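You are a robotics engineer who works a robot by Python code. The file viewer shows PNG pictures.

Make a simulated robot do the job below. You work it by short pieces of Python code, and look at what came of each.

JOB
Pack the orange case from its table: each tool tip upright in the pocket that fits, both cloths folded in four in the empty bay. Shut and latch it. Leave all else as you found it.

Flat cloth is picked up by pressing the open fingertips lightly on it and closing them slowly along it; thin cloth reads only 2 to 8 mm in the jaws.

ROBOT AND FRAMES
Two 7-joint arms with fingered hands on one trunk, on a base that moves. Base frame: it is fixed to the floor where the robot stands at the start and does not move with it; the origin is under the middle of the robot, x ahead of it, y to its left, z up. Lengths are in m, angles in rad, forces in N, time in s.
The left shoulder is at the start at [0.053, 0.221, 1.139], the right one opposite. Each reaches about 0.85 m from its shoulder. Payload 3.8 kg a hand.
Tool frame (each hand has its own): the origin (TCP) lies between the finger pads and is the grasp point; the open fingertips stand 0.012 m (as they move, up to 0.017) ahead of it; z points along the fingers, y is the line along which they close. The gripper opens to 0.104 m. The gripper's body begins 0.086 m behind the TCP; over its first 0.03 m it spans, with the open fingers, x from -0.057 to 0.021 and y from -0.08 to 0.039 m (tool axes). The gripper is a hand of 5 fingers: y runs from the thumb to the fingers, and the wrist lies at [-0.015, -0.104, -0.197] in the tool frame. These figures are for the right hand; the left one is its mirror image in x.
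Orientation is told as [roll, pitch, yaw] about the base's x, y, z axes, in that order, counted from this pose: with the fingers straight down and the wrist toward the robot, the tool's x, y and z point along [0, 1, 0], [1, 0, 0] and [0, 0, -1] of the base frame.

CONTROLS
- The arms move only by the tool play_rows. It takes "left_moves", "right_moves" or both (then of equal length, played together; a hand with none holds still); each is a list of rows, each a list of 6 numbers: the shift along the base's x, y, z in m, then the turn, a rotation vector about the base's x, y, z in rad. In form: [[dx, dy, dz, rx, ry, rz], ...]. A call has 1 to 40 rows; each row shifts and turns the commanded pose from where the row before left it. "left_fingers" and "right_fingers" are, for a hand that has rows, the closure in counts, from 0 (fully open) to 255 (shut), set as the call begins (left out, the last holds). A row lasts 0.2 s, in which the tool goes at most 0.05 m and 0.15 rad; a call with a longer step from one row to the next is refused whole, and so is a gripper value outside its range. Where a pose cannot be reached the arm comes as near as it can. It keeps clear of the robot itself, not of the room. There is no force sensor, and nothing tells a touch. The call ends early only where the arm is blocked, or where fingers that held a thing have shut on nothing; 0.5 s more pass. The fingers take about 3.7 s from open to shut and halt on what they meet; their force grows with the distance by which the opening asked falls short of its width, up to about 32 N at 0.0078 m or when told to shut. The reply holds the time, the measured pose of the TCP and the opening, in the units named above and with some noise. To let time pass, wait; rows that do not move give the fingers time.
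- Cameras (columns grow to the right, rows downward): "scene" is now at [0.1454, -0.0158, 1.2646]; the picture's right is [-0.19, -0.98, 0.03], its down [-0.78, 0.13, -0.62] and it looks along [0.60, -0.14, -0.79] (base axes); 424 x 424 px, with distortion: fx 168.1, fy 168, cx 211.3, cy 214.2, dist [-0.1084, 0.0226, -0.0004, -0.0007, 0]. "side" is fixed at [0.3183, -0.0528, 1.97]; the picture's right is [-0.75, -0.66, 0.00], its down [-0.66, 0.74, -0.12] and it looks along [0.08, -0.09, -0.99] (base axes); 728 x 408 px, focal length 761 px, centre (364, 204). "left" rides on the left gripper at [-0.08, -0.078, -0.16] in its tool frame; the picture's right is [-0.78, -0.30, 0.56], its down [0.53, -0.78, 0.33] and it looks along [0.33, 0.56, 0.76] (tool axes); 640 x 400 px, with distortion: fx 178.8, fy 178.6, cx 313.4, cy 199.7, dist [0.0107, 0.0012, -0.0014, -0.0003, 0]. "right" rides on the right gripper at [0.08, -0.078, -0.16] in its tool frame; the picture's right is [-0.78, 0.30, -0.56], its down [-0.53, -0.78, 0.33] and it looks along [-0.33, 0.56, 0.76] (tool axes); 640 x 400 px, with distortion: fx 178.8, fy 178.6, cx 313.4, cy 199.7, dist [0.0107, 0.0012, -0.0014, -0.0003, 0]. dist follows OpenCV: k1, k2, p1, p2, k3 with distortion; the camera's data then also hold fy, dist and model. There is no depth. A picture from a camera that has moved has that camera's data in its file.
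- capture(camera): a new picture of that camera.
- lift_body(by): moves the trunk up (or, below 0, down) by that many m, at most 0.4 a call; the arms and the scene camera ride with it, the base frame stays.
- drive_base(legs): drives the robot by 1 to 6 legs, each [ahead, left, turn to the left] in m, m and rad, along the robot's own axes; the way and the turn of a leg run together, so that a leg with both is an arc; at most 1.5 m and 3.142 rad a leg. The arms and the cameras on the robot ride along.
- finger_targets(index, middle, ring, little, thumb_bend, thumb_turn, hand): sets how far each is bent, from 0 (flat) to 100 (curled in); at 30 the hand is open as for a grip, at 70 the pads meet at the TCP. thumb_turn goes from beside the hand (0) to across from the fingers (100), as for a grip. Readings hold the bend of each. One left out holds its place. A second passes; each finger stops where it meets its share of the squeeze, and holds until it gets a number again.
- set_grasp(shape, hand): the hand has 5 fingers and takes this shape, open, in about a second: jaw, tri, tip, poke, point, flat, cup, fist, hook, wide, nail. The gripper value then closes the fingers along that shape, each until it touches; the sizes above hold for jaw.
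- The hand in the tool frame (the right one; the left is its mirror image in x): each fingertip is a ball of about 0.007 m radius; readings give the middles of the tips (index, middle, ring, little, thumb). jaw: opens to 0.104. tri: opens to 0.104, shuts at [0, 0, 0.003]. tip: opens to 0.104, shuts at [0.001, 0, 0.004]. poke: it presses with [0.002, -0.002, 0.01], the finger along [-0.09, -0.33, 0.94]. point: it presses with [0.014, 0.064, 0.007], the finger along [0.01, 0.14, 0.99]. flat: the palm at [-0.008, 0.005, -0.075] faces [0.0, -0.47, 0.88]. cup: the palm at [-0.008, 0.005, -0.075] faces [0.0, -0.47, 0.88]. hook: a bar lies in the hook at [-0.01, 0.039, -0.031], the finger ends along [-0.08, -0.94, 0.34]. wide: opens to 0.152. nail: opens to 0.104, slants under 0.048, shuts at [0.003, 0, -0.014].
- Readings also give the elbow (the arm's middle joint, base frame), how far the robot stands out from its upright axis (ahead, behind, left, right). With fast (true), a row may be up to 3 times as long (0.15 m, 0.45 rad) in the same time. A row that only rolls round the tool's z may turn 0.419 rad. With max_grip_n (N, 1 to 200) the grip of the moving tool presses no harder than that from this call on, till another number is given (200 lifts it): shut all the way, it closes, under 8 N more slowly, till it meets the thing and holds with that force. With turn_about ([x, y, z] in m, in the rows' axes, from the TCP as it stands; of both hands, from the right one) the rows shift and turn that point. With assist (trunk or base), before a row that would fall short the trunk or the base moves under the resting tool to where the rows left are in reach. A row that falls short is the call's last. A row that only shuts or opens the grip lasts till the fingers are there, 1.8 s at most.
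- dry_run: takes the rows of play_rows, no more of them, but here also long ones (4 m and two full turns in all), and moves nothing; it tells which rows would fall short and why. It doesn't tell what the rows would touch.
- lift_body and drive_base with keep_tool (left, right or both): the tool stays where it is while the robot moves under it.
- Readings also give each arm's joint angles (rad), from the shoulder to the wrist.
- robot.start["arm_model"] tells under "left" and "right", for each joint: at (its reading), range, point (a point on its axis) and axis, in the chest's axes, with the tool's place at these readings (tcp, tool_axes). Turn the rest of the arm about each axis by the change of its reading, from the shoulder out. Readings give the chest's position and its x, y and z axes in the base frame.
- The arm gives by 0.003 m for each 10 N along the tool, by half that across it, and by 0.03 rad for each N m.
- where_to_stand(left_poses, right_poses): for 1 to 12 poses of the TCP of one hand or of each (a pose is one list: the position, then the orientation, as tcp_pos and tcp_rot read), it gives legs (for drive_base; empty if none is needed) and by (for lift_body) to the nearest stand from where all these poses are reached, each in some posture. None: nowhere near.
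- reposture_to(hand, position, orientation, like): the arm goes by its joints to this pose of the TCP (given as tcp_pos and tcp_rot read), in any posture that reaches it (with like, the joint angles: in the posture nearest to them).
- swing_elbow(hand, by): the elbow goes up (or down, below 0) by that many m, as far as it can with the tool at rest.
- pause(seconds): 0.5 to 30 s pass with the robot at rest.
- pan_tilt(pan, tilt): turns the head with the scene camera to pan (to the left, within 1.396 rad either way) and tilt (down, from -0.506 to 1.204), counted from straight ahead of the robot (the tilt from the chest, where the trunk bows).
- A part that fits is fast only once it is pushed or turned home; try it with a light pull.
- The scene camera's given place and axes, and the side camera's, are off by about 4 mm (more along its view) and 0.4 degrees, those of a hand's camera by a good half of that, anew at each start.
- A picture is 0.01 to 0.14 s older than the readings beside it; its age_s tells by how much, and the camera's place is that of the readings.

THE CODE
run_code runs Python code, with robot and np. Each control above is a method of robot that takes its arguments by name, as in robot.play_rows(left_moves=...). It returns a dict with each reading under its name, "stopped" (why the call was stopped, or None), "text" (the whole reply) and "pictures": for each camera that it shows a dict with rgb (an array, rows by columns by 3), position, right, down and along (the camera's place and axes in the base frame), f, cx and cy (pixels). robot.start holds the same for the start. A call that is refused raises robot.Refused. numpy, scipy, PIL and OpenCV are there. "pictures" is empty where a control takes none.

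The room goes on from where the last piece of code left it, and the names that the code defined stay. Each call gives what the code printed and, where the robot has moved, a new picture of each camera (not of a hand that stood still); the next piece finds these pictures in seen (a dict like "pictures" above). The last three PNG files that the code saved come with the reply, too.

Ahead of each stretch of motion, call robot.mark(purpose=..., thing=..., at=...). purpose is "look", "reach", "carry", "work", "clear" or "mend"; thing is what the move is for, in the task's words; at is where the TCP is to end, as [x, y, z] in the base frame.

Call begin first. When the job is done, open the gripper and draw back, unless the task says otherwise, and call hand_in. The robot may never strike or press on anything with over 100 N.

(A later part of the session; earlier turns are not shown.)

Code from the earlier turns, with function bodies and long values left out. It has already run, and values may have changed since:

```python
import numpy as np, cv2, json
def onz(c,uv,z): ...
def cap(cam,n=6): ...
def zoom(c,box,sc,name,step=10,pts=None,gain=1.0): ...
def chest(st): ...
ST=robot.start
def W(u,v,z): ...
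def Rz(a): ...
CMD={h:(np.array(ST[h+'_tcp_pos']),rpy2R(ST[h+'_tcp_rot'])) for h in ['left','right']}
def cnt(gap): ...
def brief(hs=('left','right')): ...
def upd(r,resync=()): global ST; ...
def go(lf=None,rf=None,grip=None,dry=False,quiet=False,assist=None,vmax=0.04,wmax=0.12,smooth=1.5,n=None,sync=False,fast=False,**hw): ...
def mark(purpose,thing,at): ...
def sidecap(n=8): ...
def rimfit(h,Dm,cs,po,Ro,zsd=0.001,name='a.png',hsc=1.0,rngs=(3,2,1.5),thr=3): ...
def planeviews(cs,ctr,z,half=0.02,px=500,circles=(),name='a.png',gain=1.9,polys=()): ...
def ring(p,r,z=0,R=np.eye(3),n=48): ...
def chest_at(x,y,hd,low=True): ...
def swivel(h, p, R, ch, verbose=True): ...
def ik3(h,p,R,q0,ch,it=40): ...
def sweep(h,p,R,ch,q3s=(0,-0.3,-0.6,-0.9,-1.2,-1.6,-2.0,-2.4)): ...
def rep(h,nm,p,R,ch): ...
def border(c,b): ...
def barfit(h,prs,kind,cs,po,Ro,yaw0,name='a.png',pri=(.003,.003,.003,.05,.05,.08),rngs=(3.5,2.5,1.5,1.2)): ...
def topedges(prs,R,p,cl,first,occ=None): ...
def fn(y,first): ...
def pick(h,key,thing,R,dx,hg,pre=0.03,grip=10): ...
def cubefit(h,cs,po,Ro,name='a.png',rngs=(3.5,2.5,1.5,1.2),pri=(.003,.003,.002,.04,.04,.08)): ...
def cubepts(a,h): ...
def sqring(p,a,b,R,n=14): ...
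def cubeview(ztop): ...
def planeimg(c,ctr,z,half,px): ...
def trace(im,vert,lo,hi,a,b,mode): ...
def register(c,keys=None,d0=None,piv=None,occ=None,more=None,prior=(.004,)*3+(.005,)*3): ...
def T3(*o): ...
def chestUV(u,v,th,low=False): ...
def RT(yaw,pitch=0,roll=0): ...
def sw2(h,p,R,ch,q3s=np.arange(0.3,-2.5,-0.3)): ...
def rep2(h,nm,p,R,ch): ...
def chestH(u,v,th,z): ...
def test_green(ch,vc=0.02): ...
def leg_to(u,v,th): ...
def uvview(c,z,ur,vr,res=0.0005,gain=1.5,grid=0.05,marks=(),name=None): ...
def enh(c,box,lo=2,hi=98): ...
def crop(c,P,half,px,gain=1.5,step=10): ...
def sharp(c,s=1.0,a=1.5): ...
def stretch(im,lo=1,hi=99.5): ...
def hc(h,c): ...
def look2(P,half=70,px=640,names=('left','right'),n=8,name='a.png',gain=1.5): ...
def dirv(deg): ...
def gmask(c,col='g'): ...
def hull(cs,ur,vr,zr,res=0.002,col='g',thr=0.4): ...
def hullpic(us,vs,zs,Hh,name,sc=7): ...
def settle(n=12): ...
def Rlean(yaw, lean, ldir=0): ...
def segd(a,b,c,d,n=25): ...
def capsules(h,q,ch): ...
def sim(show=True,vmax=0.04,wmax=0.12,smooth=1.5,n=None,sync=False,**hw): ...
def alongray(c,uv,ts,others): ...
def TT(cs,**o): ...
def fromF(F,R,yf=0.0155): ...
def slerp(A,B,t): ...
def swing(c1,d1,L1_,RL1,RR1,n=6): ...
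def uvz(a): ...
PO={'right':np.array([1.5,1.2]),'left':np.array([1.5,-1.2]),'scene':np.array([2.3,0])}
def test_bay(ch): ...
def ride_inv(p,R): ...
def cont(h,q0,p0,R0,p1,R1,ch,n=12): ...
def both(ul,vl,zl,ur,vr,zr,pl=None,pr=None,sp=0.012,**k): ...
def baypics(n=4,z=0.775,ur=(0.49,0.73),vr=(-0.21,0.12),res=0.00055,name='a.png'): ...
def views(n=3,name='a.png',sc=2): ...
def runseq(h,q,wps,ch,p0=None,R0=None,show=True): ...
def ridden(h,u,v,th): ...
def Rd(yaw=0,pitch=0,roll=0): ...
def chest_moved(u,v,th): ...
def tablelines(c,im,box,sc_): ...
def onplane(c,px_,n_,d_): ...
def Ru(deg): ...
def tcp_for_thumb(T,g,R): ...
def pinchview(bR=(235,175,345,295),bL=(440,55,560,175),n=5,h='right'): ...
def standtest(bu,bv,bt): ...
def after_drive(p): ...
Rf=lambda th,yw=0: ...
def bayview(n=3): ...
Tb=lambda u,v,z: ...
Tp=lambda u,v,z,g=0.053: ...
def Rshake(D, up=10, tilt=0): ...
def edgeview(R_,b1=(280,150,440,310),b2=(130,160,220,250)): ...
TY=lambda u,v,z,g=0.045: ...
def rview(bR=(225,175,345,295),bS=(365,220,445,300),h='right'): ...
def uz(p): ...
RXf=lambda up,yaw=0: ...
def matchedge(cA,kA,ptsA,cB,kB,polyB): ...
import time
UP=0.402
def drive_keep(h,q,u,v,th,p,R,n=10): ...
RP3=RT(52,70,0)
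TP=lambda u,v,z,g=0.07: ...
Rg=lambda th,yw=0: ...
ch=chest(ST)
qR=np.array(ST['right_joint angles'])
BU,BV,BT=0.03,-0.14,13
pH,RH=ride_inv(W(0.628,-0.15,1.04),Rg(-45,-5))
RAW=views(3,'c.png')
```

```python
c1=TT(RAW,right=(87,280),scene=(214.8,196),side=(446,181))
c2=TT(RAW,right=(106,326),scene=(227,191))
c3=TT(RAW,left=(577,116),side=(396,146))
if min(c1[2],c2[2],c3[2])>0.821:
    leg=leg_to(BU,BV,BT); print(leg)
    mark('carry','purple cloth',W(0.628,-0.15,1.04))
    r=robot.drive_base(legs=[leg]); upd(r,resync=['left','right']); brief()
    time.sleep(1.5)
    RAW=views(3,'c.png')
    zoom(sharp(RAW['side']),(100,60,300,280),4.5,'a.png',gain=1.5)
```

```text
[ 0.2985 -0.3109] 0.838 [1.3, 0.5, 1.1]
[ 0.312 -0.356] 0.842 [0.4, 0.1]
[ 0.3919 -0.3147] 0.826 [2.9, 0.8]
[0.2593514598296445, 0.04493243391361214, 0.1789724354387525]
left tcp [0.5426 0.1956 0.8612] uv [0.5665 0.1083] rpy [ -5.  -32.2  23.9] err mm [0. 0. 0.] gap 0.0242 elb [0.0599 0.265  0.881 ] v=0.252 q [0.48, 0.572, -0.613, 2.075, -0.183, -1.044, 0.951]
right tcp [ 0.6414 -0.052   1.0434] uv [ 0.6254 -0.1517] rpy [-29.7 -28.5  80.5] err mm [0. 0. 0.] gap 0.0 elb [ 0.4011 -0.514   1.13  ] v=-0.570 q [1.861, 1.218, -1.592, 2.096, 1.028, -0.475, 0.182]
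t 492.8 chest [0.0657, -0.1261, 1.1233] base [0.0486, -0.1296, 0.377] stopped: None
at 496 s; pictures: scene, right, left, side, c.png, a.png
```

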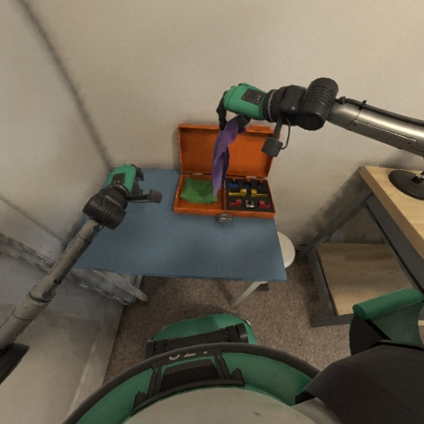

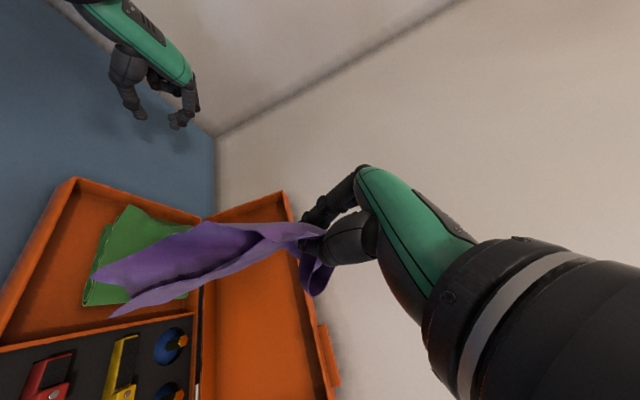

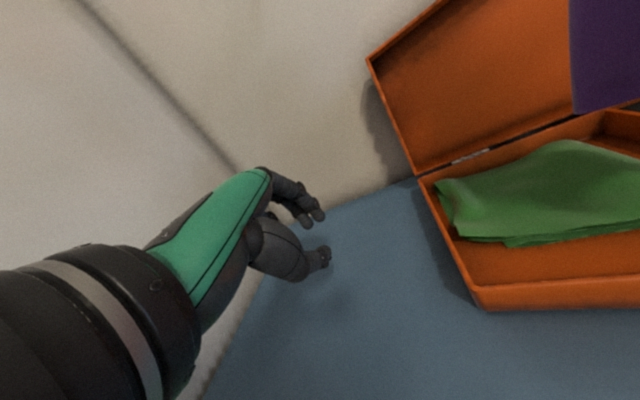

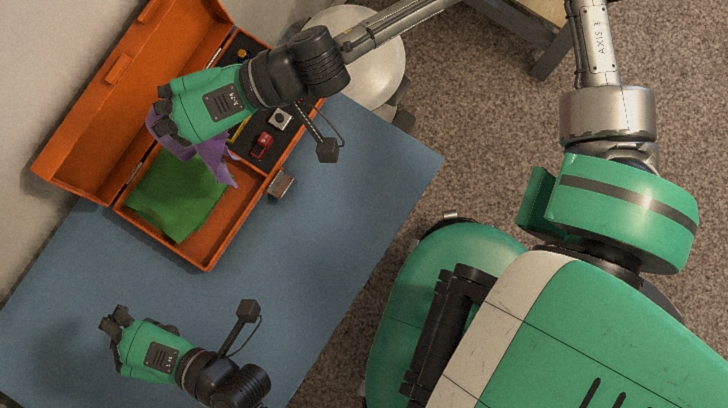

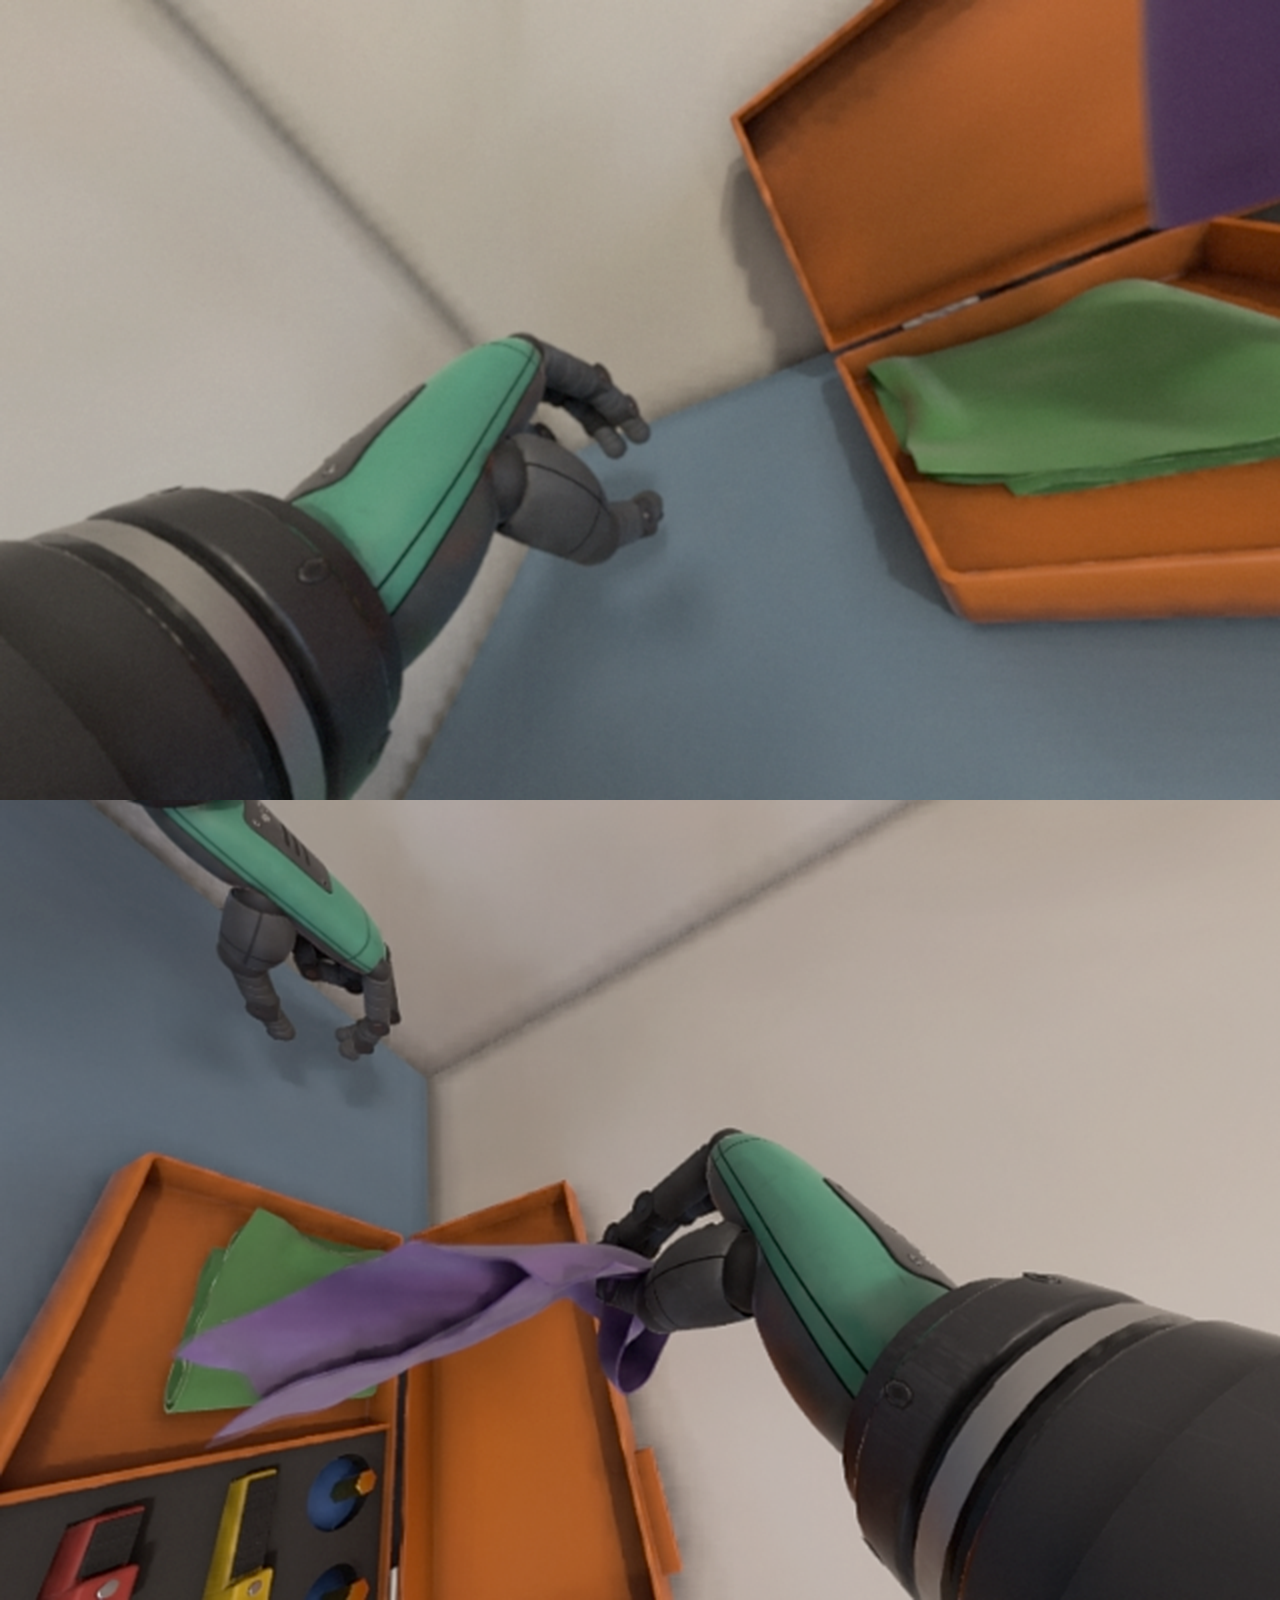

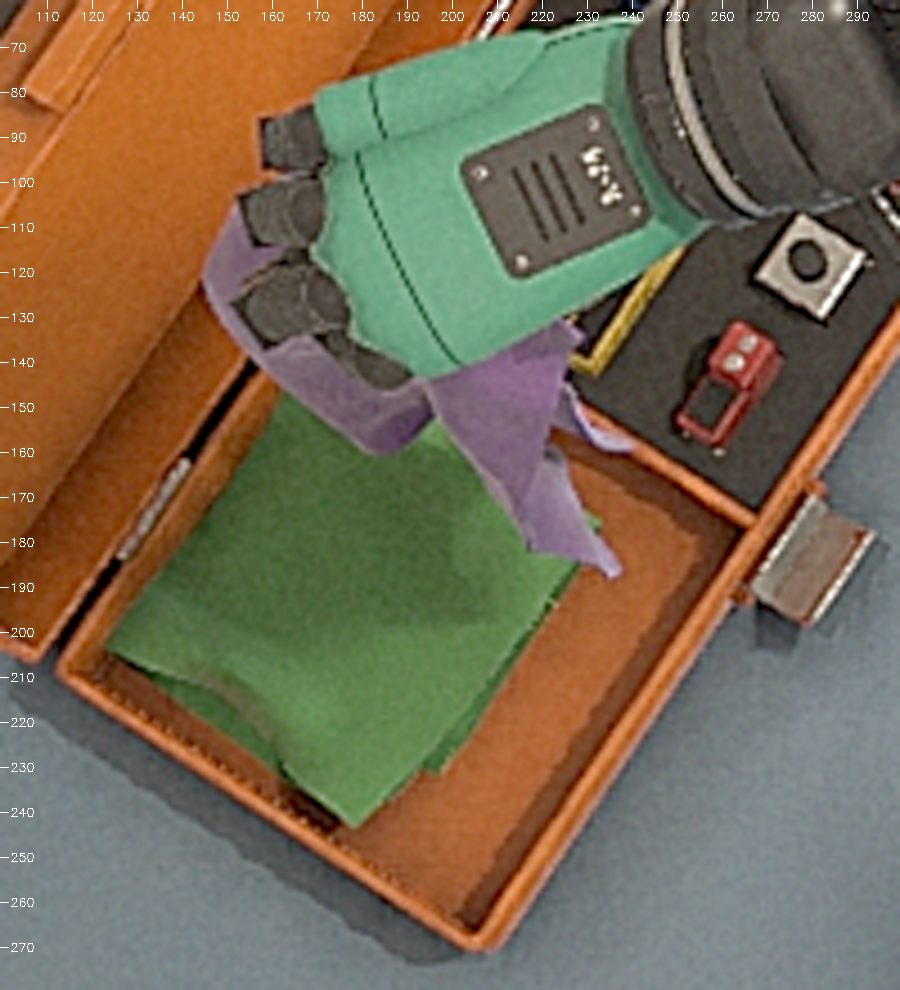

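```python
RAW={k:cap(k,3) for k in('left','right','scene')}; RAW['side']=sidecap(3)
zoom(sharp(RAW['scene']),(165,100,285,225),8,'b.png',gain=1.7,step=10)
print('long layer bottom corner',end=' ');_=TT(RAW,right=(88,279),scene=(214.8,196),side=(237,187))
print('short layer bottom corner',end=' ');_=TT(RAW,right=(104,323),side=(239,159))
print('spine bottom',end=' ');_=TT(RAW,left=(577,114),side=(183,160))
print('top front corner',end=' ');_=TT(RAW,right=(313,238),side=(228,134))
for nm,px,z in[('bay FL',(206,270),0.7905),('bay BL',(112,209),0.7905),('divider front',(268,176),0.7905)]: print(nm,uz(onz(RAW['side'],px,z).ravel()))
print('bay FL by left cam',uz(onz(RAW['left'],np.array((474,286))+PO['left'],0.7905).ravel()),'BL',uz(onz(RAW['left'],np.array((417,177))+PO['left'],0.7905).ravel()))
print('bay FL by right cam',uz(onz(RAW['right'],np.array((76,177))+PO['right'],0.7905).ravel()),'BL',uz(onz(RAW['right'],np.array((201,218))+PO['right'],0.7905).ravel()))
print('green top'); _=TT(RAW,left=(565,141),side=(168,143)); _=TT(RAW,left=(435,183),side=(123,204),right=(192,227)); _=TT(RAW,left=(459,236),side=(178,243),right=(130,204))
```

```text
long layer bottom corner [ 0.5582 -0.1355] 0.836 [0.5, 1.2, 2.5]
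short layer bottom corner [ 0.5848 -0.1716] 0.82 [2.1, 1.9]
spine bottom [ 0.6514 -0.1226] 0.827 [3.7, 1.1]
top front corner [ 0.5544 -0.1767] 1.063 [5.1, 3.0]
bay FL [0.536 0.001 0.79 ]
bay BL [0.713 0.002 0.79 ]
divider front [ 0.537 -0.173  0.79 ]
bay FL by left cam [ 0.534 -0.002  0.79 ] BL [ 0.711 -0.002  0.79 ]
bay FL by right cam [0.54  0.003 0.79 ] BL [0.722 0.003 0.79 ]
green top
[ 0.7004 -0.1375] 0.772 [10.7, 4.2]
[ 0.7092 -0.0161] 0.774 [4.1, 2.4, 2.7]
[ 0.5987 -0.0094] 0.779 [4.5, 0.3, 4.4]
at 496 s; pictures: b.png
```

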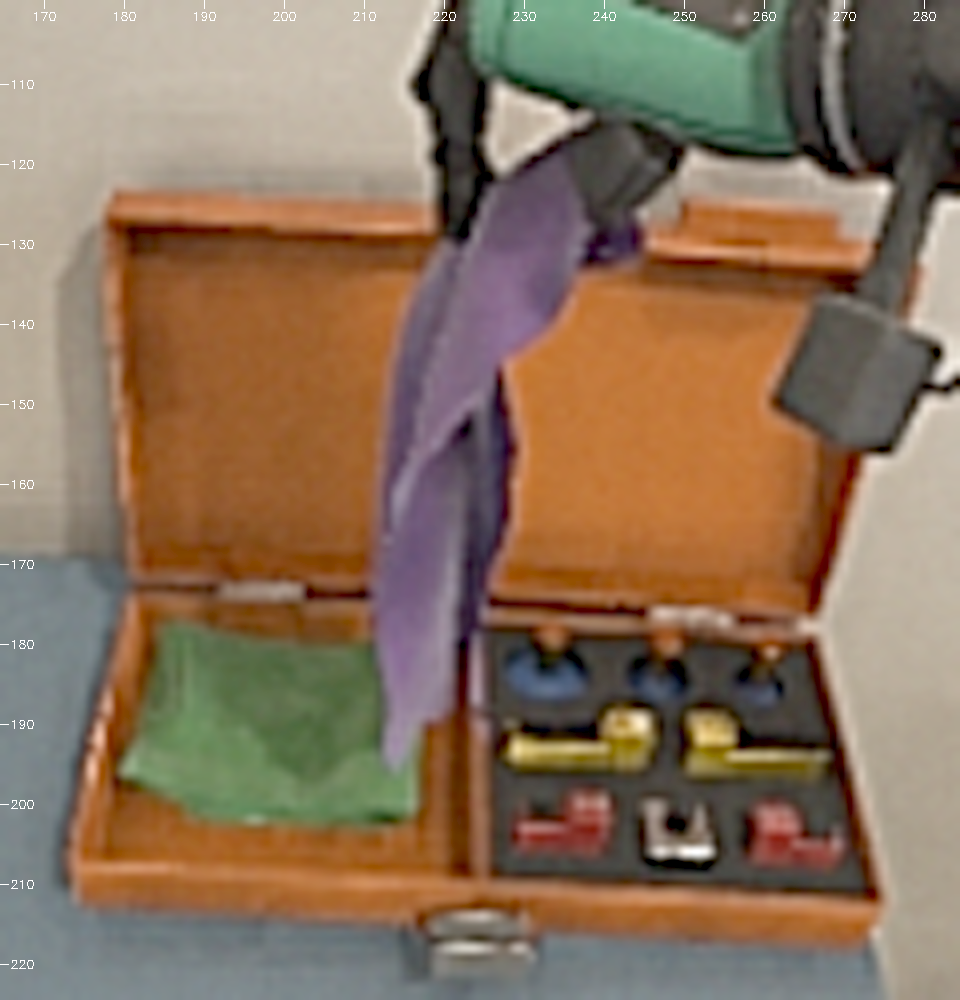

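```python
UB=0.636
wr=[(W(UB,-0.163,1.002),Rg(-47,-10),0.014),(W(UB,-0.138,0.973),Rg(-50,-9),0.012),(W(UB,-0.092,0.946),Rg(-54,-7),0.014)]
wfar=[(W(UB,-0.047,0.915),Rg(-57,-5),0.014),(W(UB,-0.014,0.878),Rg(-58,-4),0.014),(W(UB,-0.004,0.853),Rg(-58,-4),0.01)]
o_=sim(right=wr+wfar)
mark('work','purple cloth',wfar[-1][0])
go(right=wr,grip=7)
RAW=views(3,'c.png')
zoom(sharp(RAW['side']),(100,80,300,280),5,'a.png',gain=1.5)
zoom(sharp(RAW['scene']),(165,115,265,220),9,'b.png',gain=1.7,step=10);
```

```text
right N 22 err 0.0000 q [ 1.52  0.61 -1.66  1.72  0.4  -0.64  0.52] elbow [ 0.41 -0.43] 1.06 wrist [ 0.5  -0.12] 0.99
arm-arm (0.019, 18, 'cam', 'cam') left max v 0.330 lowest over table (0.885, 21, 'right', 'palm')
right tcp [0.6438 0.0088 0.9456] uv [ 0.6373 -0.092 ] rpy [-32.  -19.6  79.1] err mm [ 1.2  0.2 -0.4] gap 0.0 elb [ 0.447  -0.4469  1.1028] v=-0.511 q [1.679, 0.939, -1.616, 1.981, 0.614, -0.634, 0.436]
t 498.3 chest [0.0662, -0.1258, 1.1241] base [0.0485, -0.1297, 0.377] stopped: None
at 499 s; pictures: scene, right, side, c.png, a.png, b.png
```

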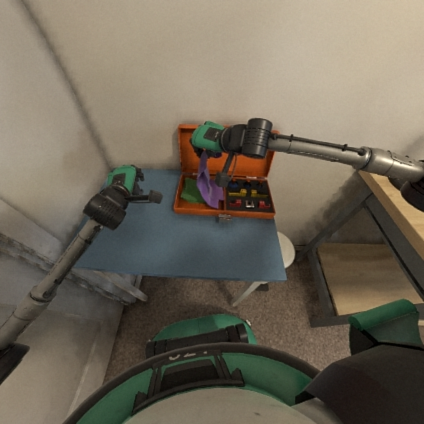

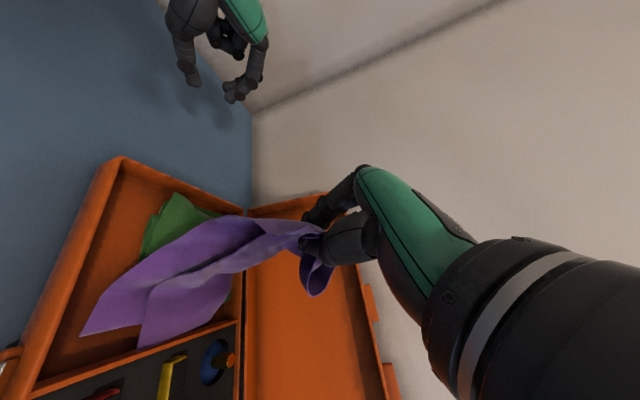

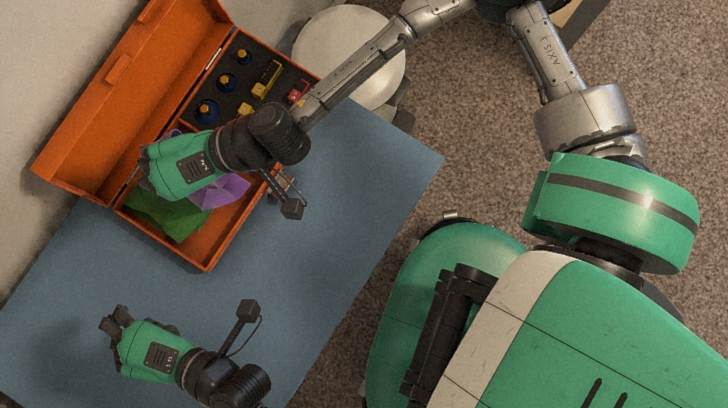

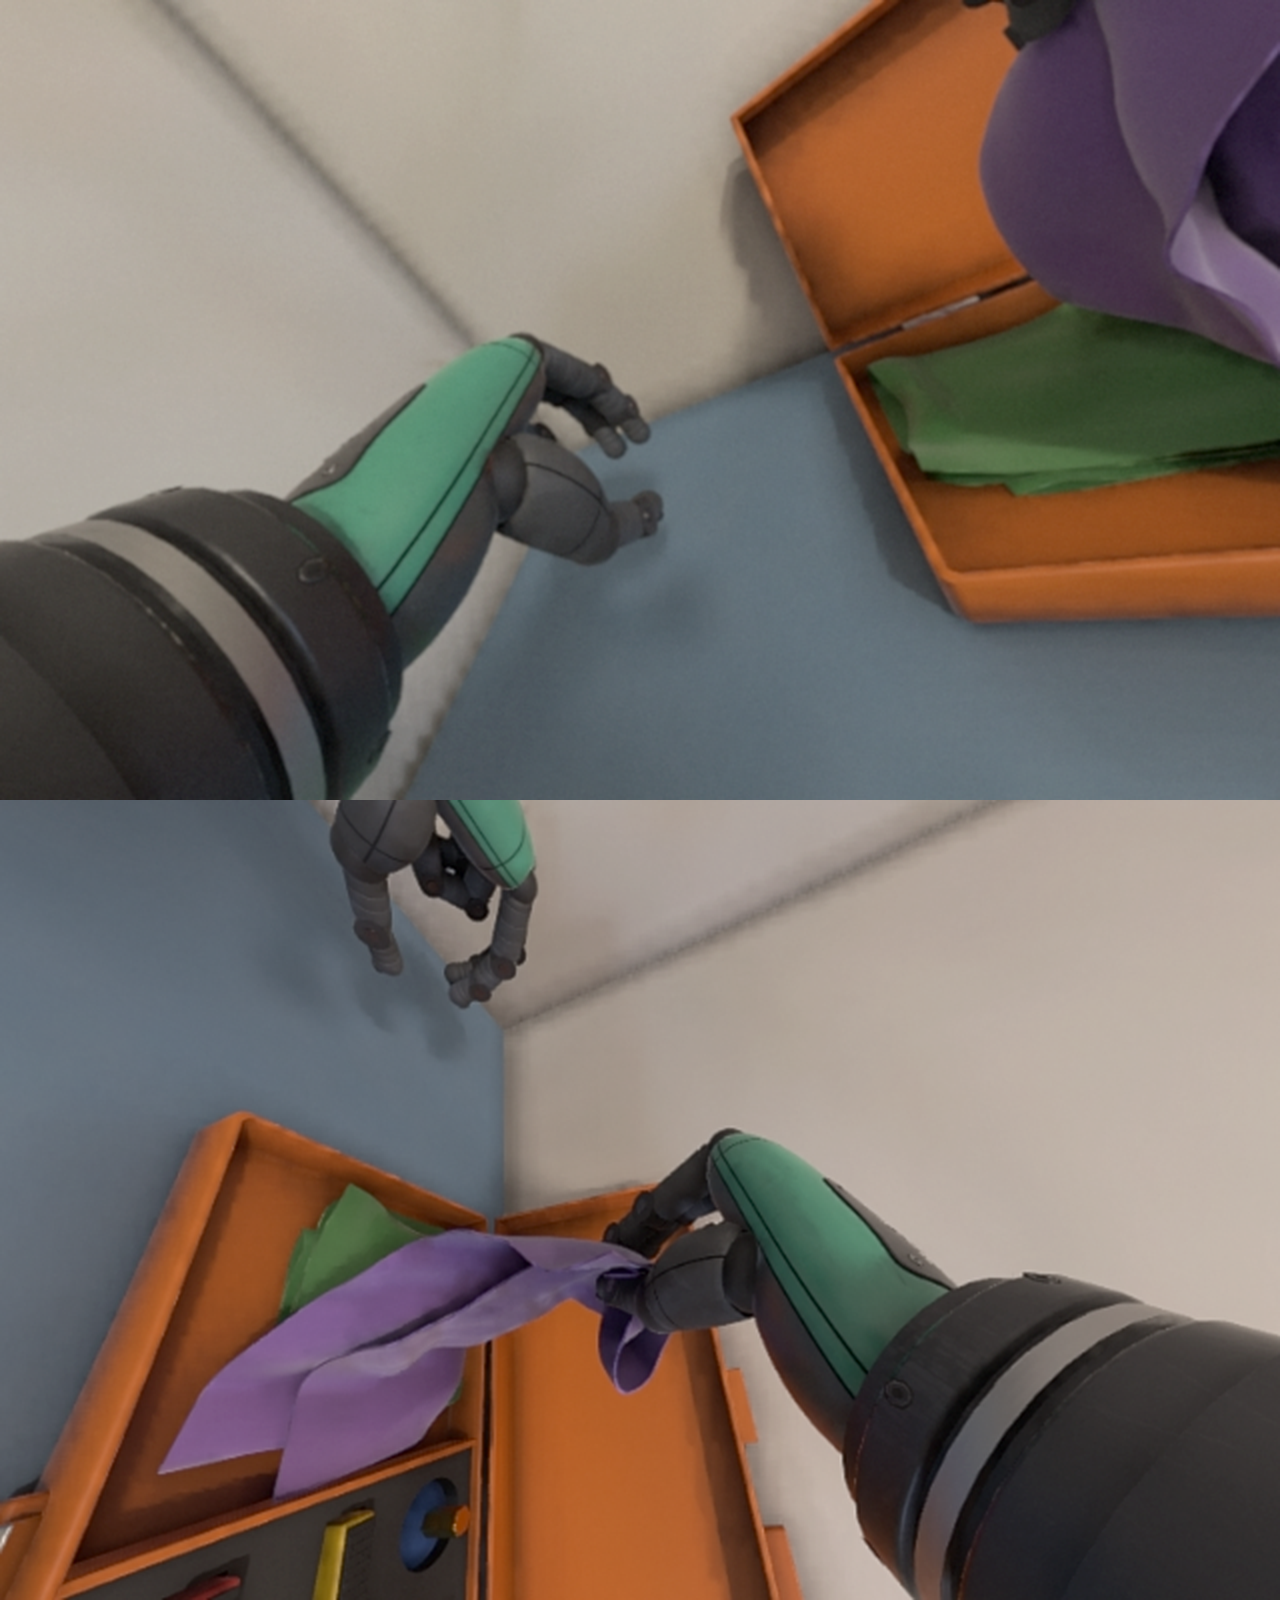

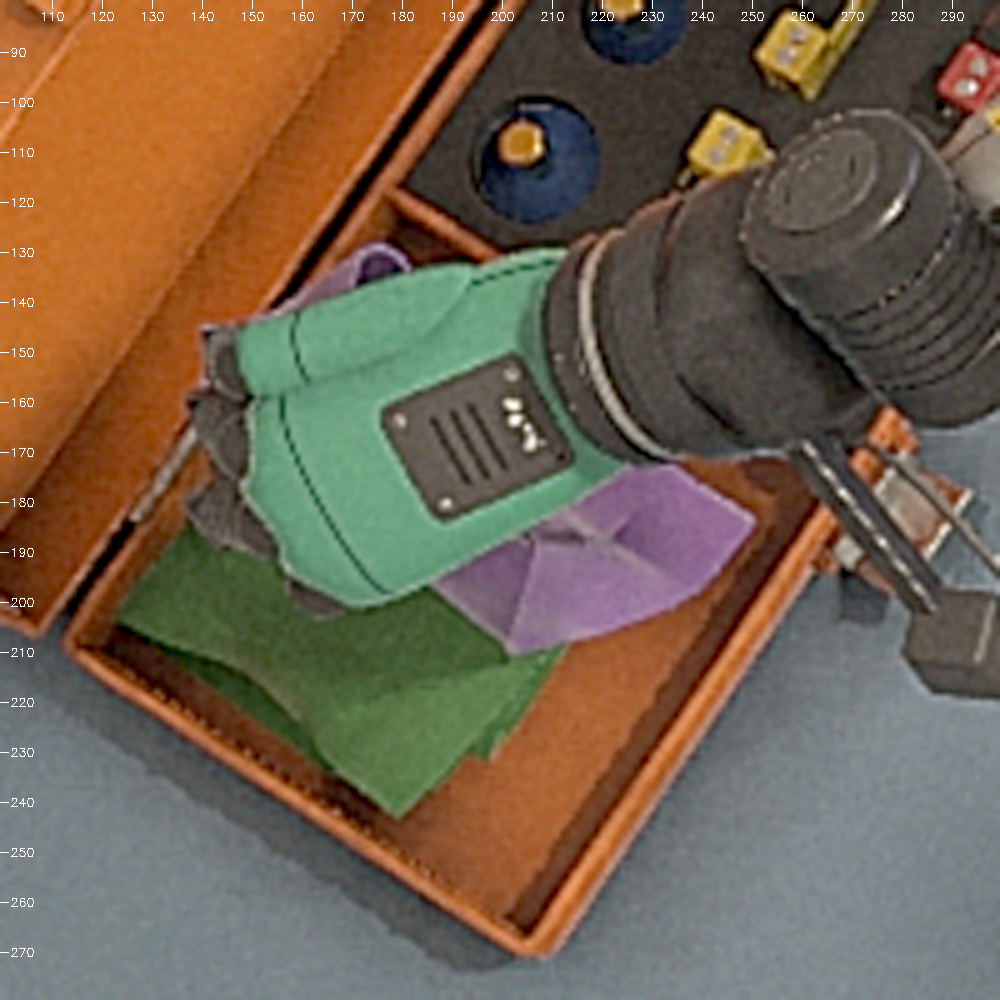

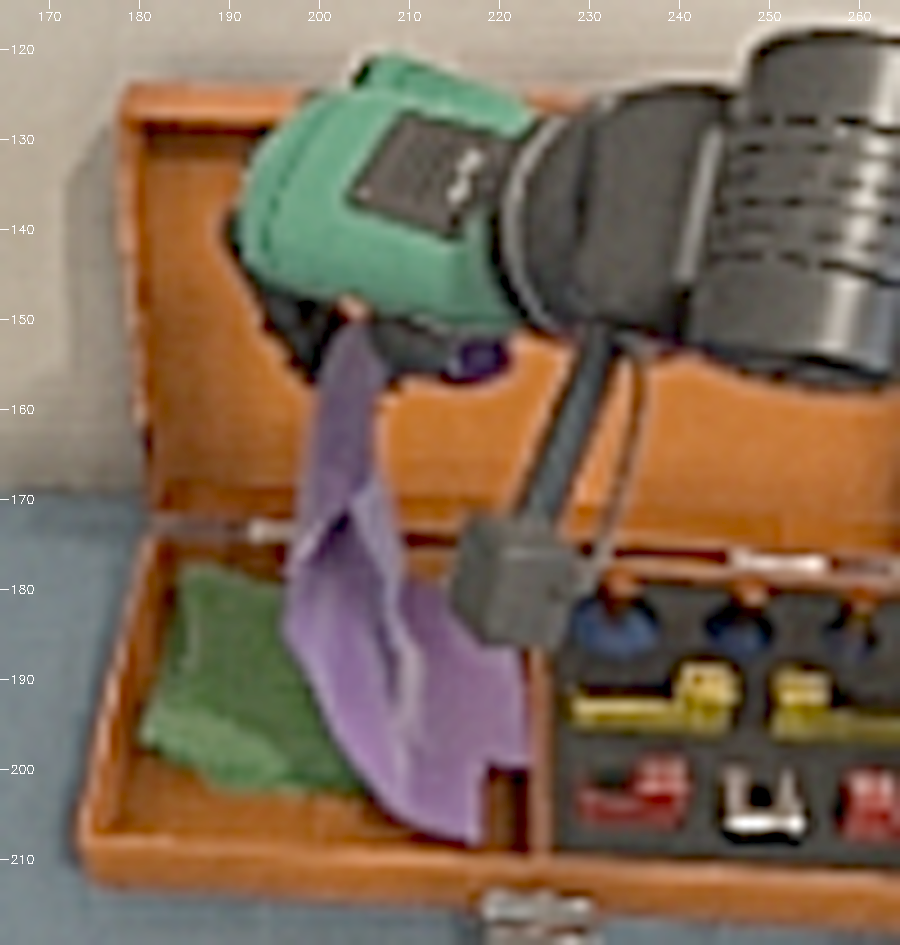

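```python
RAW={k:cap(k,5) for k in('left','right','scene')}; RAW['side']=sidecap(3)
zoom(sharp(RAW['right']),(60,185,350,365),5.5,'b.png',gain=1.9)
zoom(sharp(RAW['left']),(470,0,640,200),5,'a.png',gain=2.0)
print('long corner',end=' ');_=TT(RAW,right=(80,337),scene=(218,208),side=(250,183))
print('short corner',end=' ');_=TT(RAW,right=(137,349),scene=(223,200))
print('short kink',end=' ');_=TT(RAW,right=(150,288),scene=(210,196),side=(222,188))
for px in[(175,336),(205,322),(225,300),(231,278)]: print(px,uz(onz(RAW['right'],np.array(px)+PO['right'],0.78).ravel()))
```

```text
long corner [ 0.557  -0.1518] 0.778 [1.0, 0.7, 1.4]
short corner [ 0.6023 -0.1736] 0.771 [0.0, 0.0]
short kink [ 0.5817 -0.122 ] 0.809 [4.1, 0.6, 1.9]
(175, 336) [ 0.631 -0.172  0.78 ]
(205, 322) [ 0.668 -0.168  0.78 ]
(225, 300) [ 0.699 -0.147  0.78 ]
(231, 278) [ 0.709 -0.118  0.78 ]
at 499 s; pictures: b.png, a.png
```

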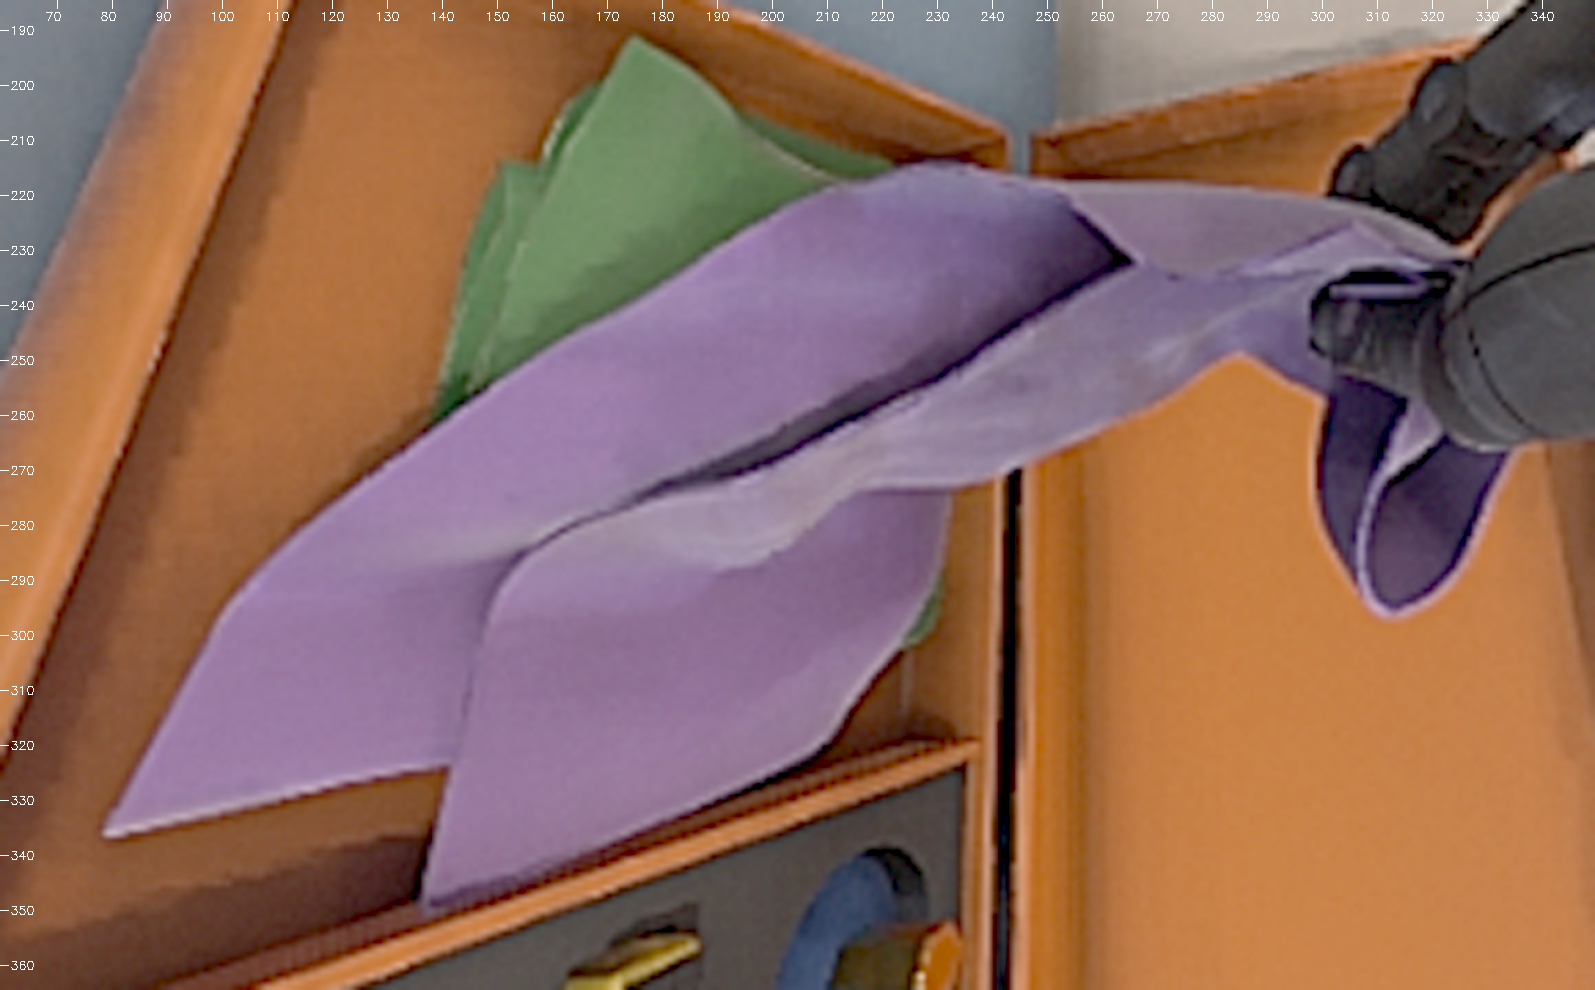

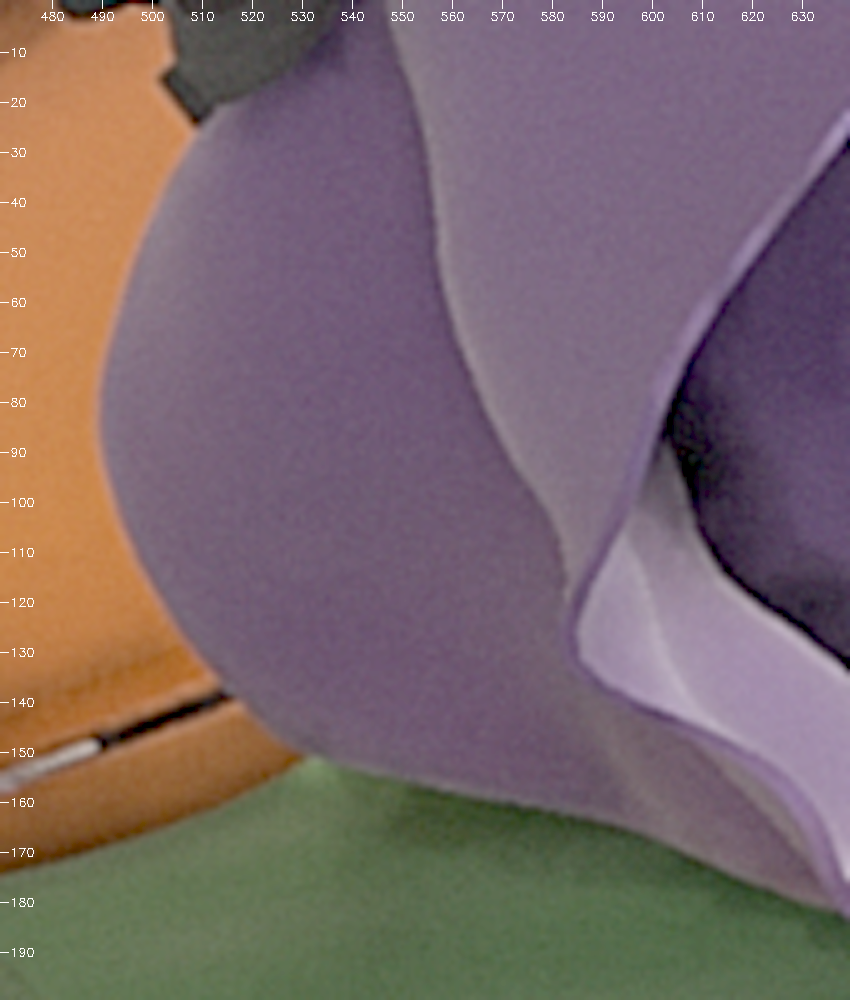

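```python
for th,yw in[(-58,-4),(-50,0),(-46,4),(-50,8)]:
    wfar=[(W(UB,-0.042,0.934),Rg(min(th+0,-50),yw-4),0.012),(W(UB,-0.008,0.893),Rg(th,yw),0.012),(W(UB,-0.010,0.853),Rg(th,yw),0.01)]
    o_=sim(right=wfar); print(uz(o_[-1]['right']['cam'][1]),uz(o_[-1]['left']['cam'][1]),o_[-1]['left']['cam'][2])
```

```text
right N 15 err 0.0000 q [ 1.52  0.63 -1.65  1.73  0.4  -0.64  0.52] elbow [ 0.41 -0.43] 1.06 wrist [ 0.5  -0.12] 0.99
arm-arm (0.012, 9, 'cam', 'cam') left max v 0.329 lowest over table (0.885, 14, 'right', 'palm')
[ 0.449 -0.065  0.924] [ 0.426 -0.002  0.967] 0.027
right N 15 err 0.0000 q [ 1.41  0.7  -1.57  1.73  0.3  -0.45  0.56] elbow [ 0.39 -0.45] 1.04 wrist [ 0.51 -0.15] 0.97
arm-arm (0.035, 9, 'cam', 'cam') left max v 0.329 lowest over table (0.882, 14, 'right', 'palm')
[ 0.453 -0.087  0.914] [ 0.426 -0.002  0.967] 0.027
right N 15 err 0.0000 q [ 1.36  0.72 -1.52  1.7   0.33 -0.3   0.5 ] elbow [ 0.39 -0.46] 1.03 wrist [ 0.52 -0.17] 0.96
arm-arm (0.053, 9, 'cam', 'cam') left max v 0.329 lowest over table (0.88, 14, 'right', 'palm')
[ 0.459 -0.103  0.908] [ 0.426 -0.002  0.967] 0.027
right N 15 err 0.0000 q [ 1.48  0.71 -1.64  1.68  0.56 -0.26  0.3 ] elbow [ 0.39 -0.46] 1.05 wrist [ 0.53 -0.17] 0.97
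arm-arm (0.063, 9, 'cam', 'cam') left max v 0.329 lowest over table (0.882, 14, 'right', 'palm')
[ 0.466 -0.112  0.914] [ 0.426 -0.002  0.967] 0.027
at 499 s; pictures: none, as the robot has not moved
```

```python
wfar=[(W(UB,-0.044,0.933),Rg(-50,-1),0.012),(W(UB,-0.010,0.893),Rg(-48,3),0.012),(W(UB,-0.012,0.856),Rg(-48,3),0.01)]
go(right=wfar,grip=7)
RAW=views(3,'c.png')
zoom(sharp(RAW['side']),(100,100,300,300),5,'a.png',gain=1.5)
zoom(sharp(RAW['scene']),(155,135,255,225),10,'b.png',gain=1.7,step=10);
```

```text
right tcp [0.6307 0.0885 0.855 ] uv [ 0.6368 -0.0113] rpy [-30.5 -25.2  88.5] err mm [ 0.7  0.9 -1. ] gap 0.0 elb [ 0.455 -0.392  1.033] v=-0.458 q [1.382, 0.717, -1.536, 1.716, 0.365, -0.36, 0.468]
t 502.0 chest [0.0662, -0.1258, 1.1241] base [0.0485, -0.1297, 0.377] stopped: None
at 502 s; pictures: scene, right, side, c.png, a.png, b.png
```

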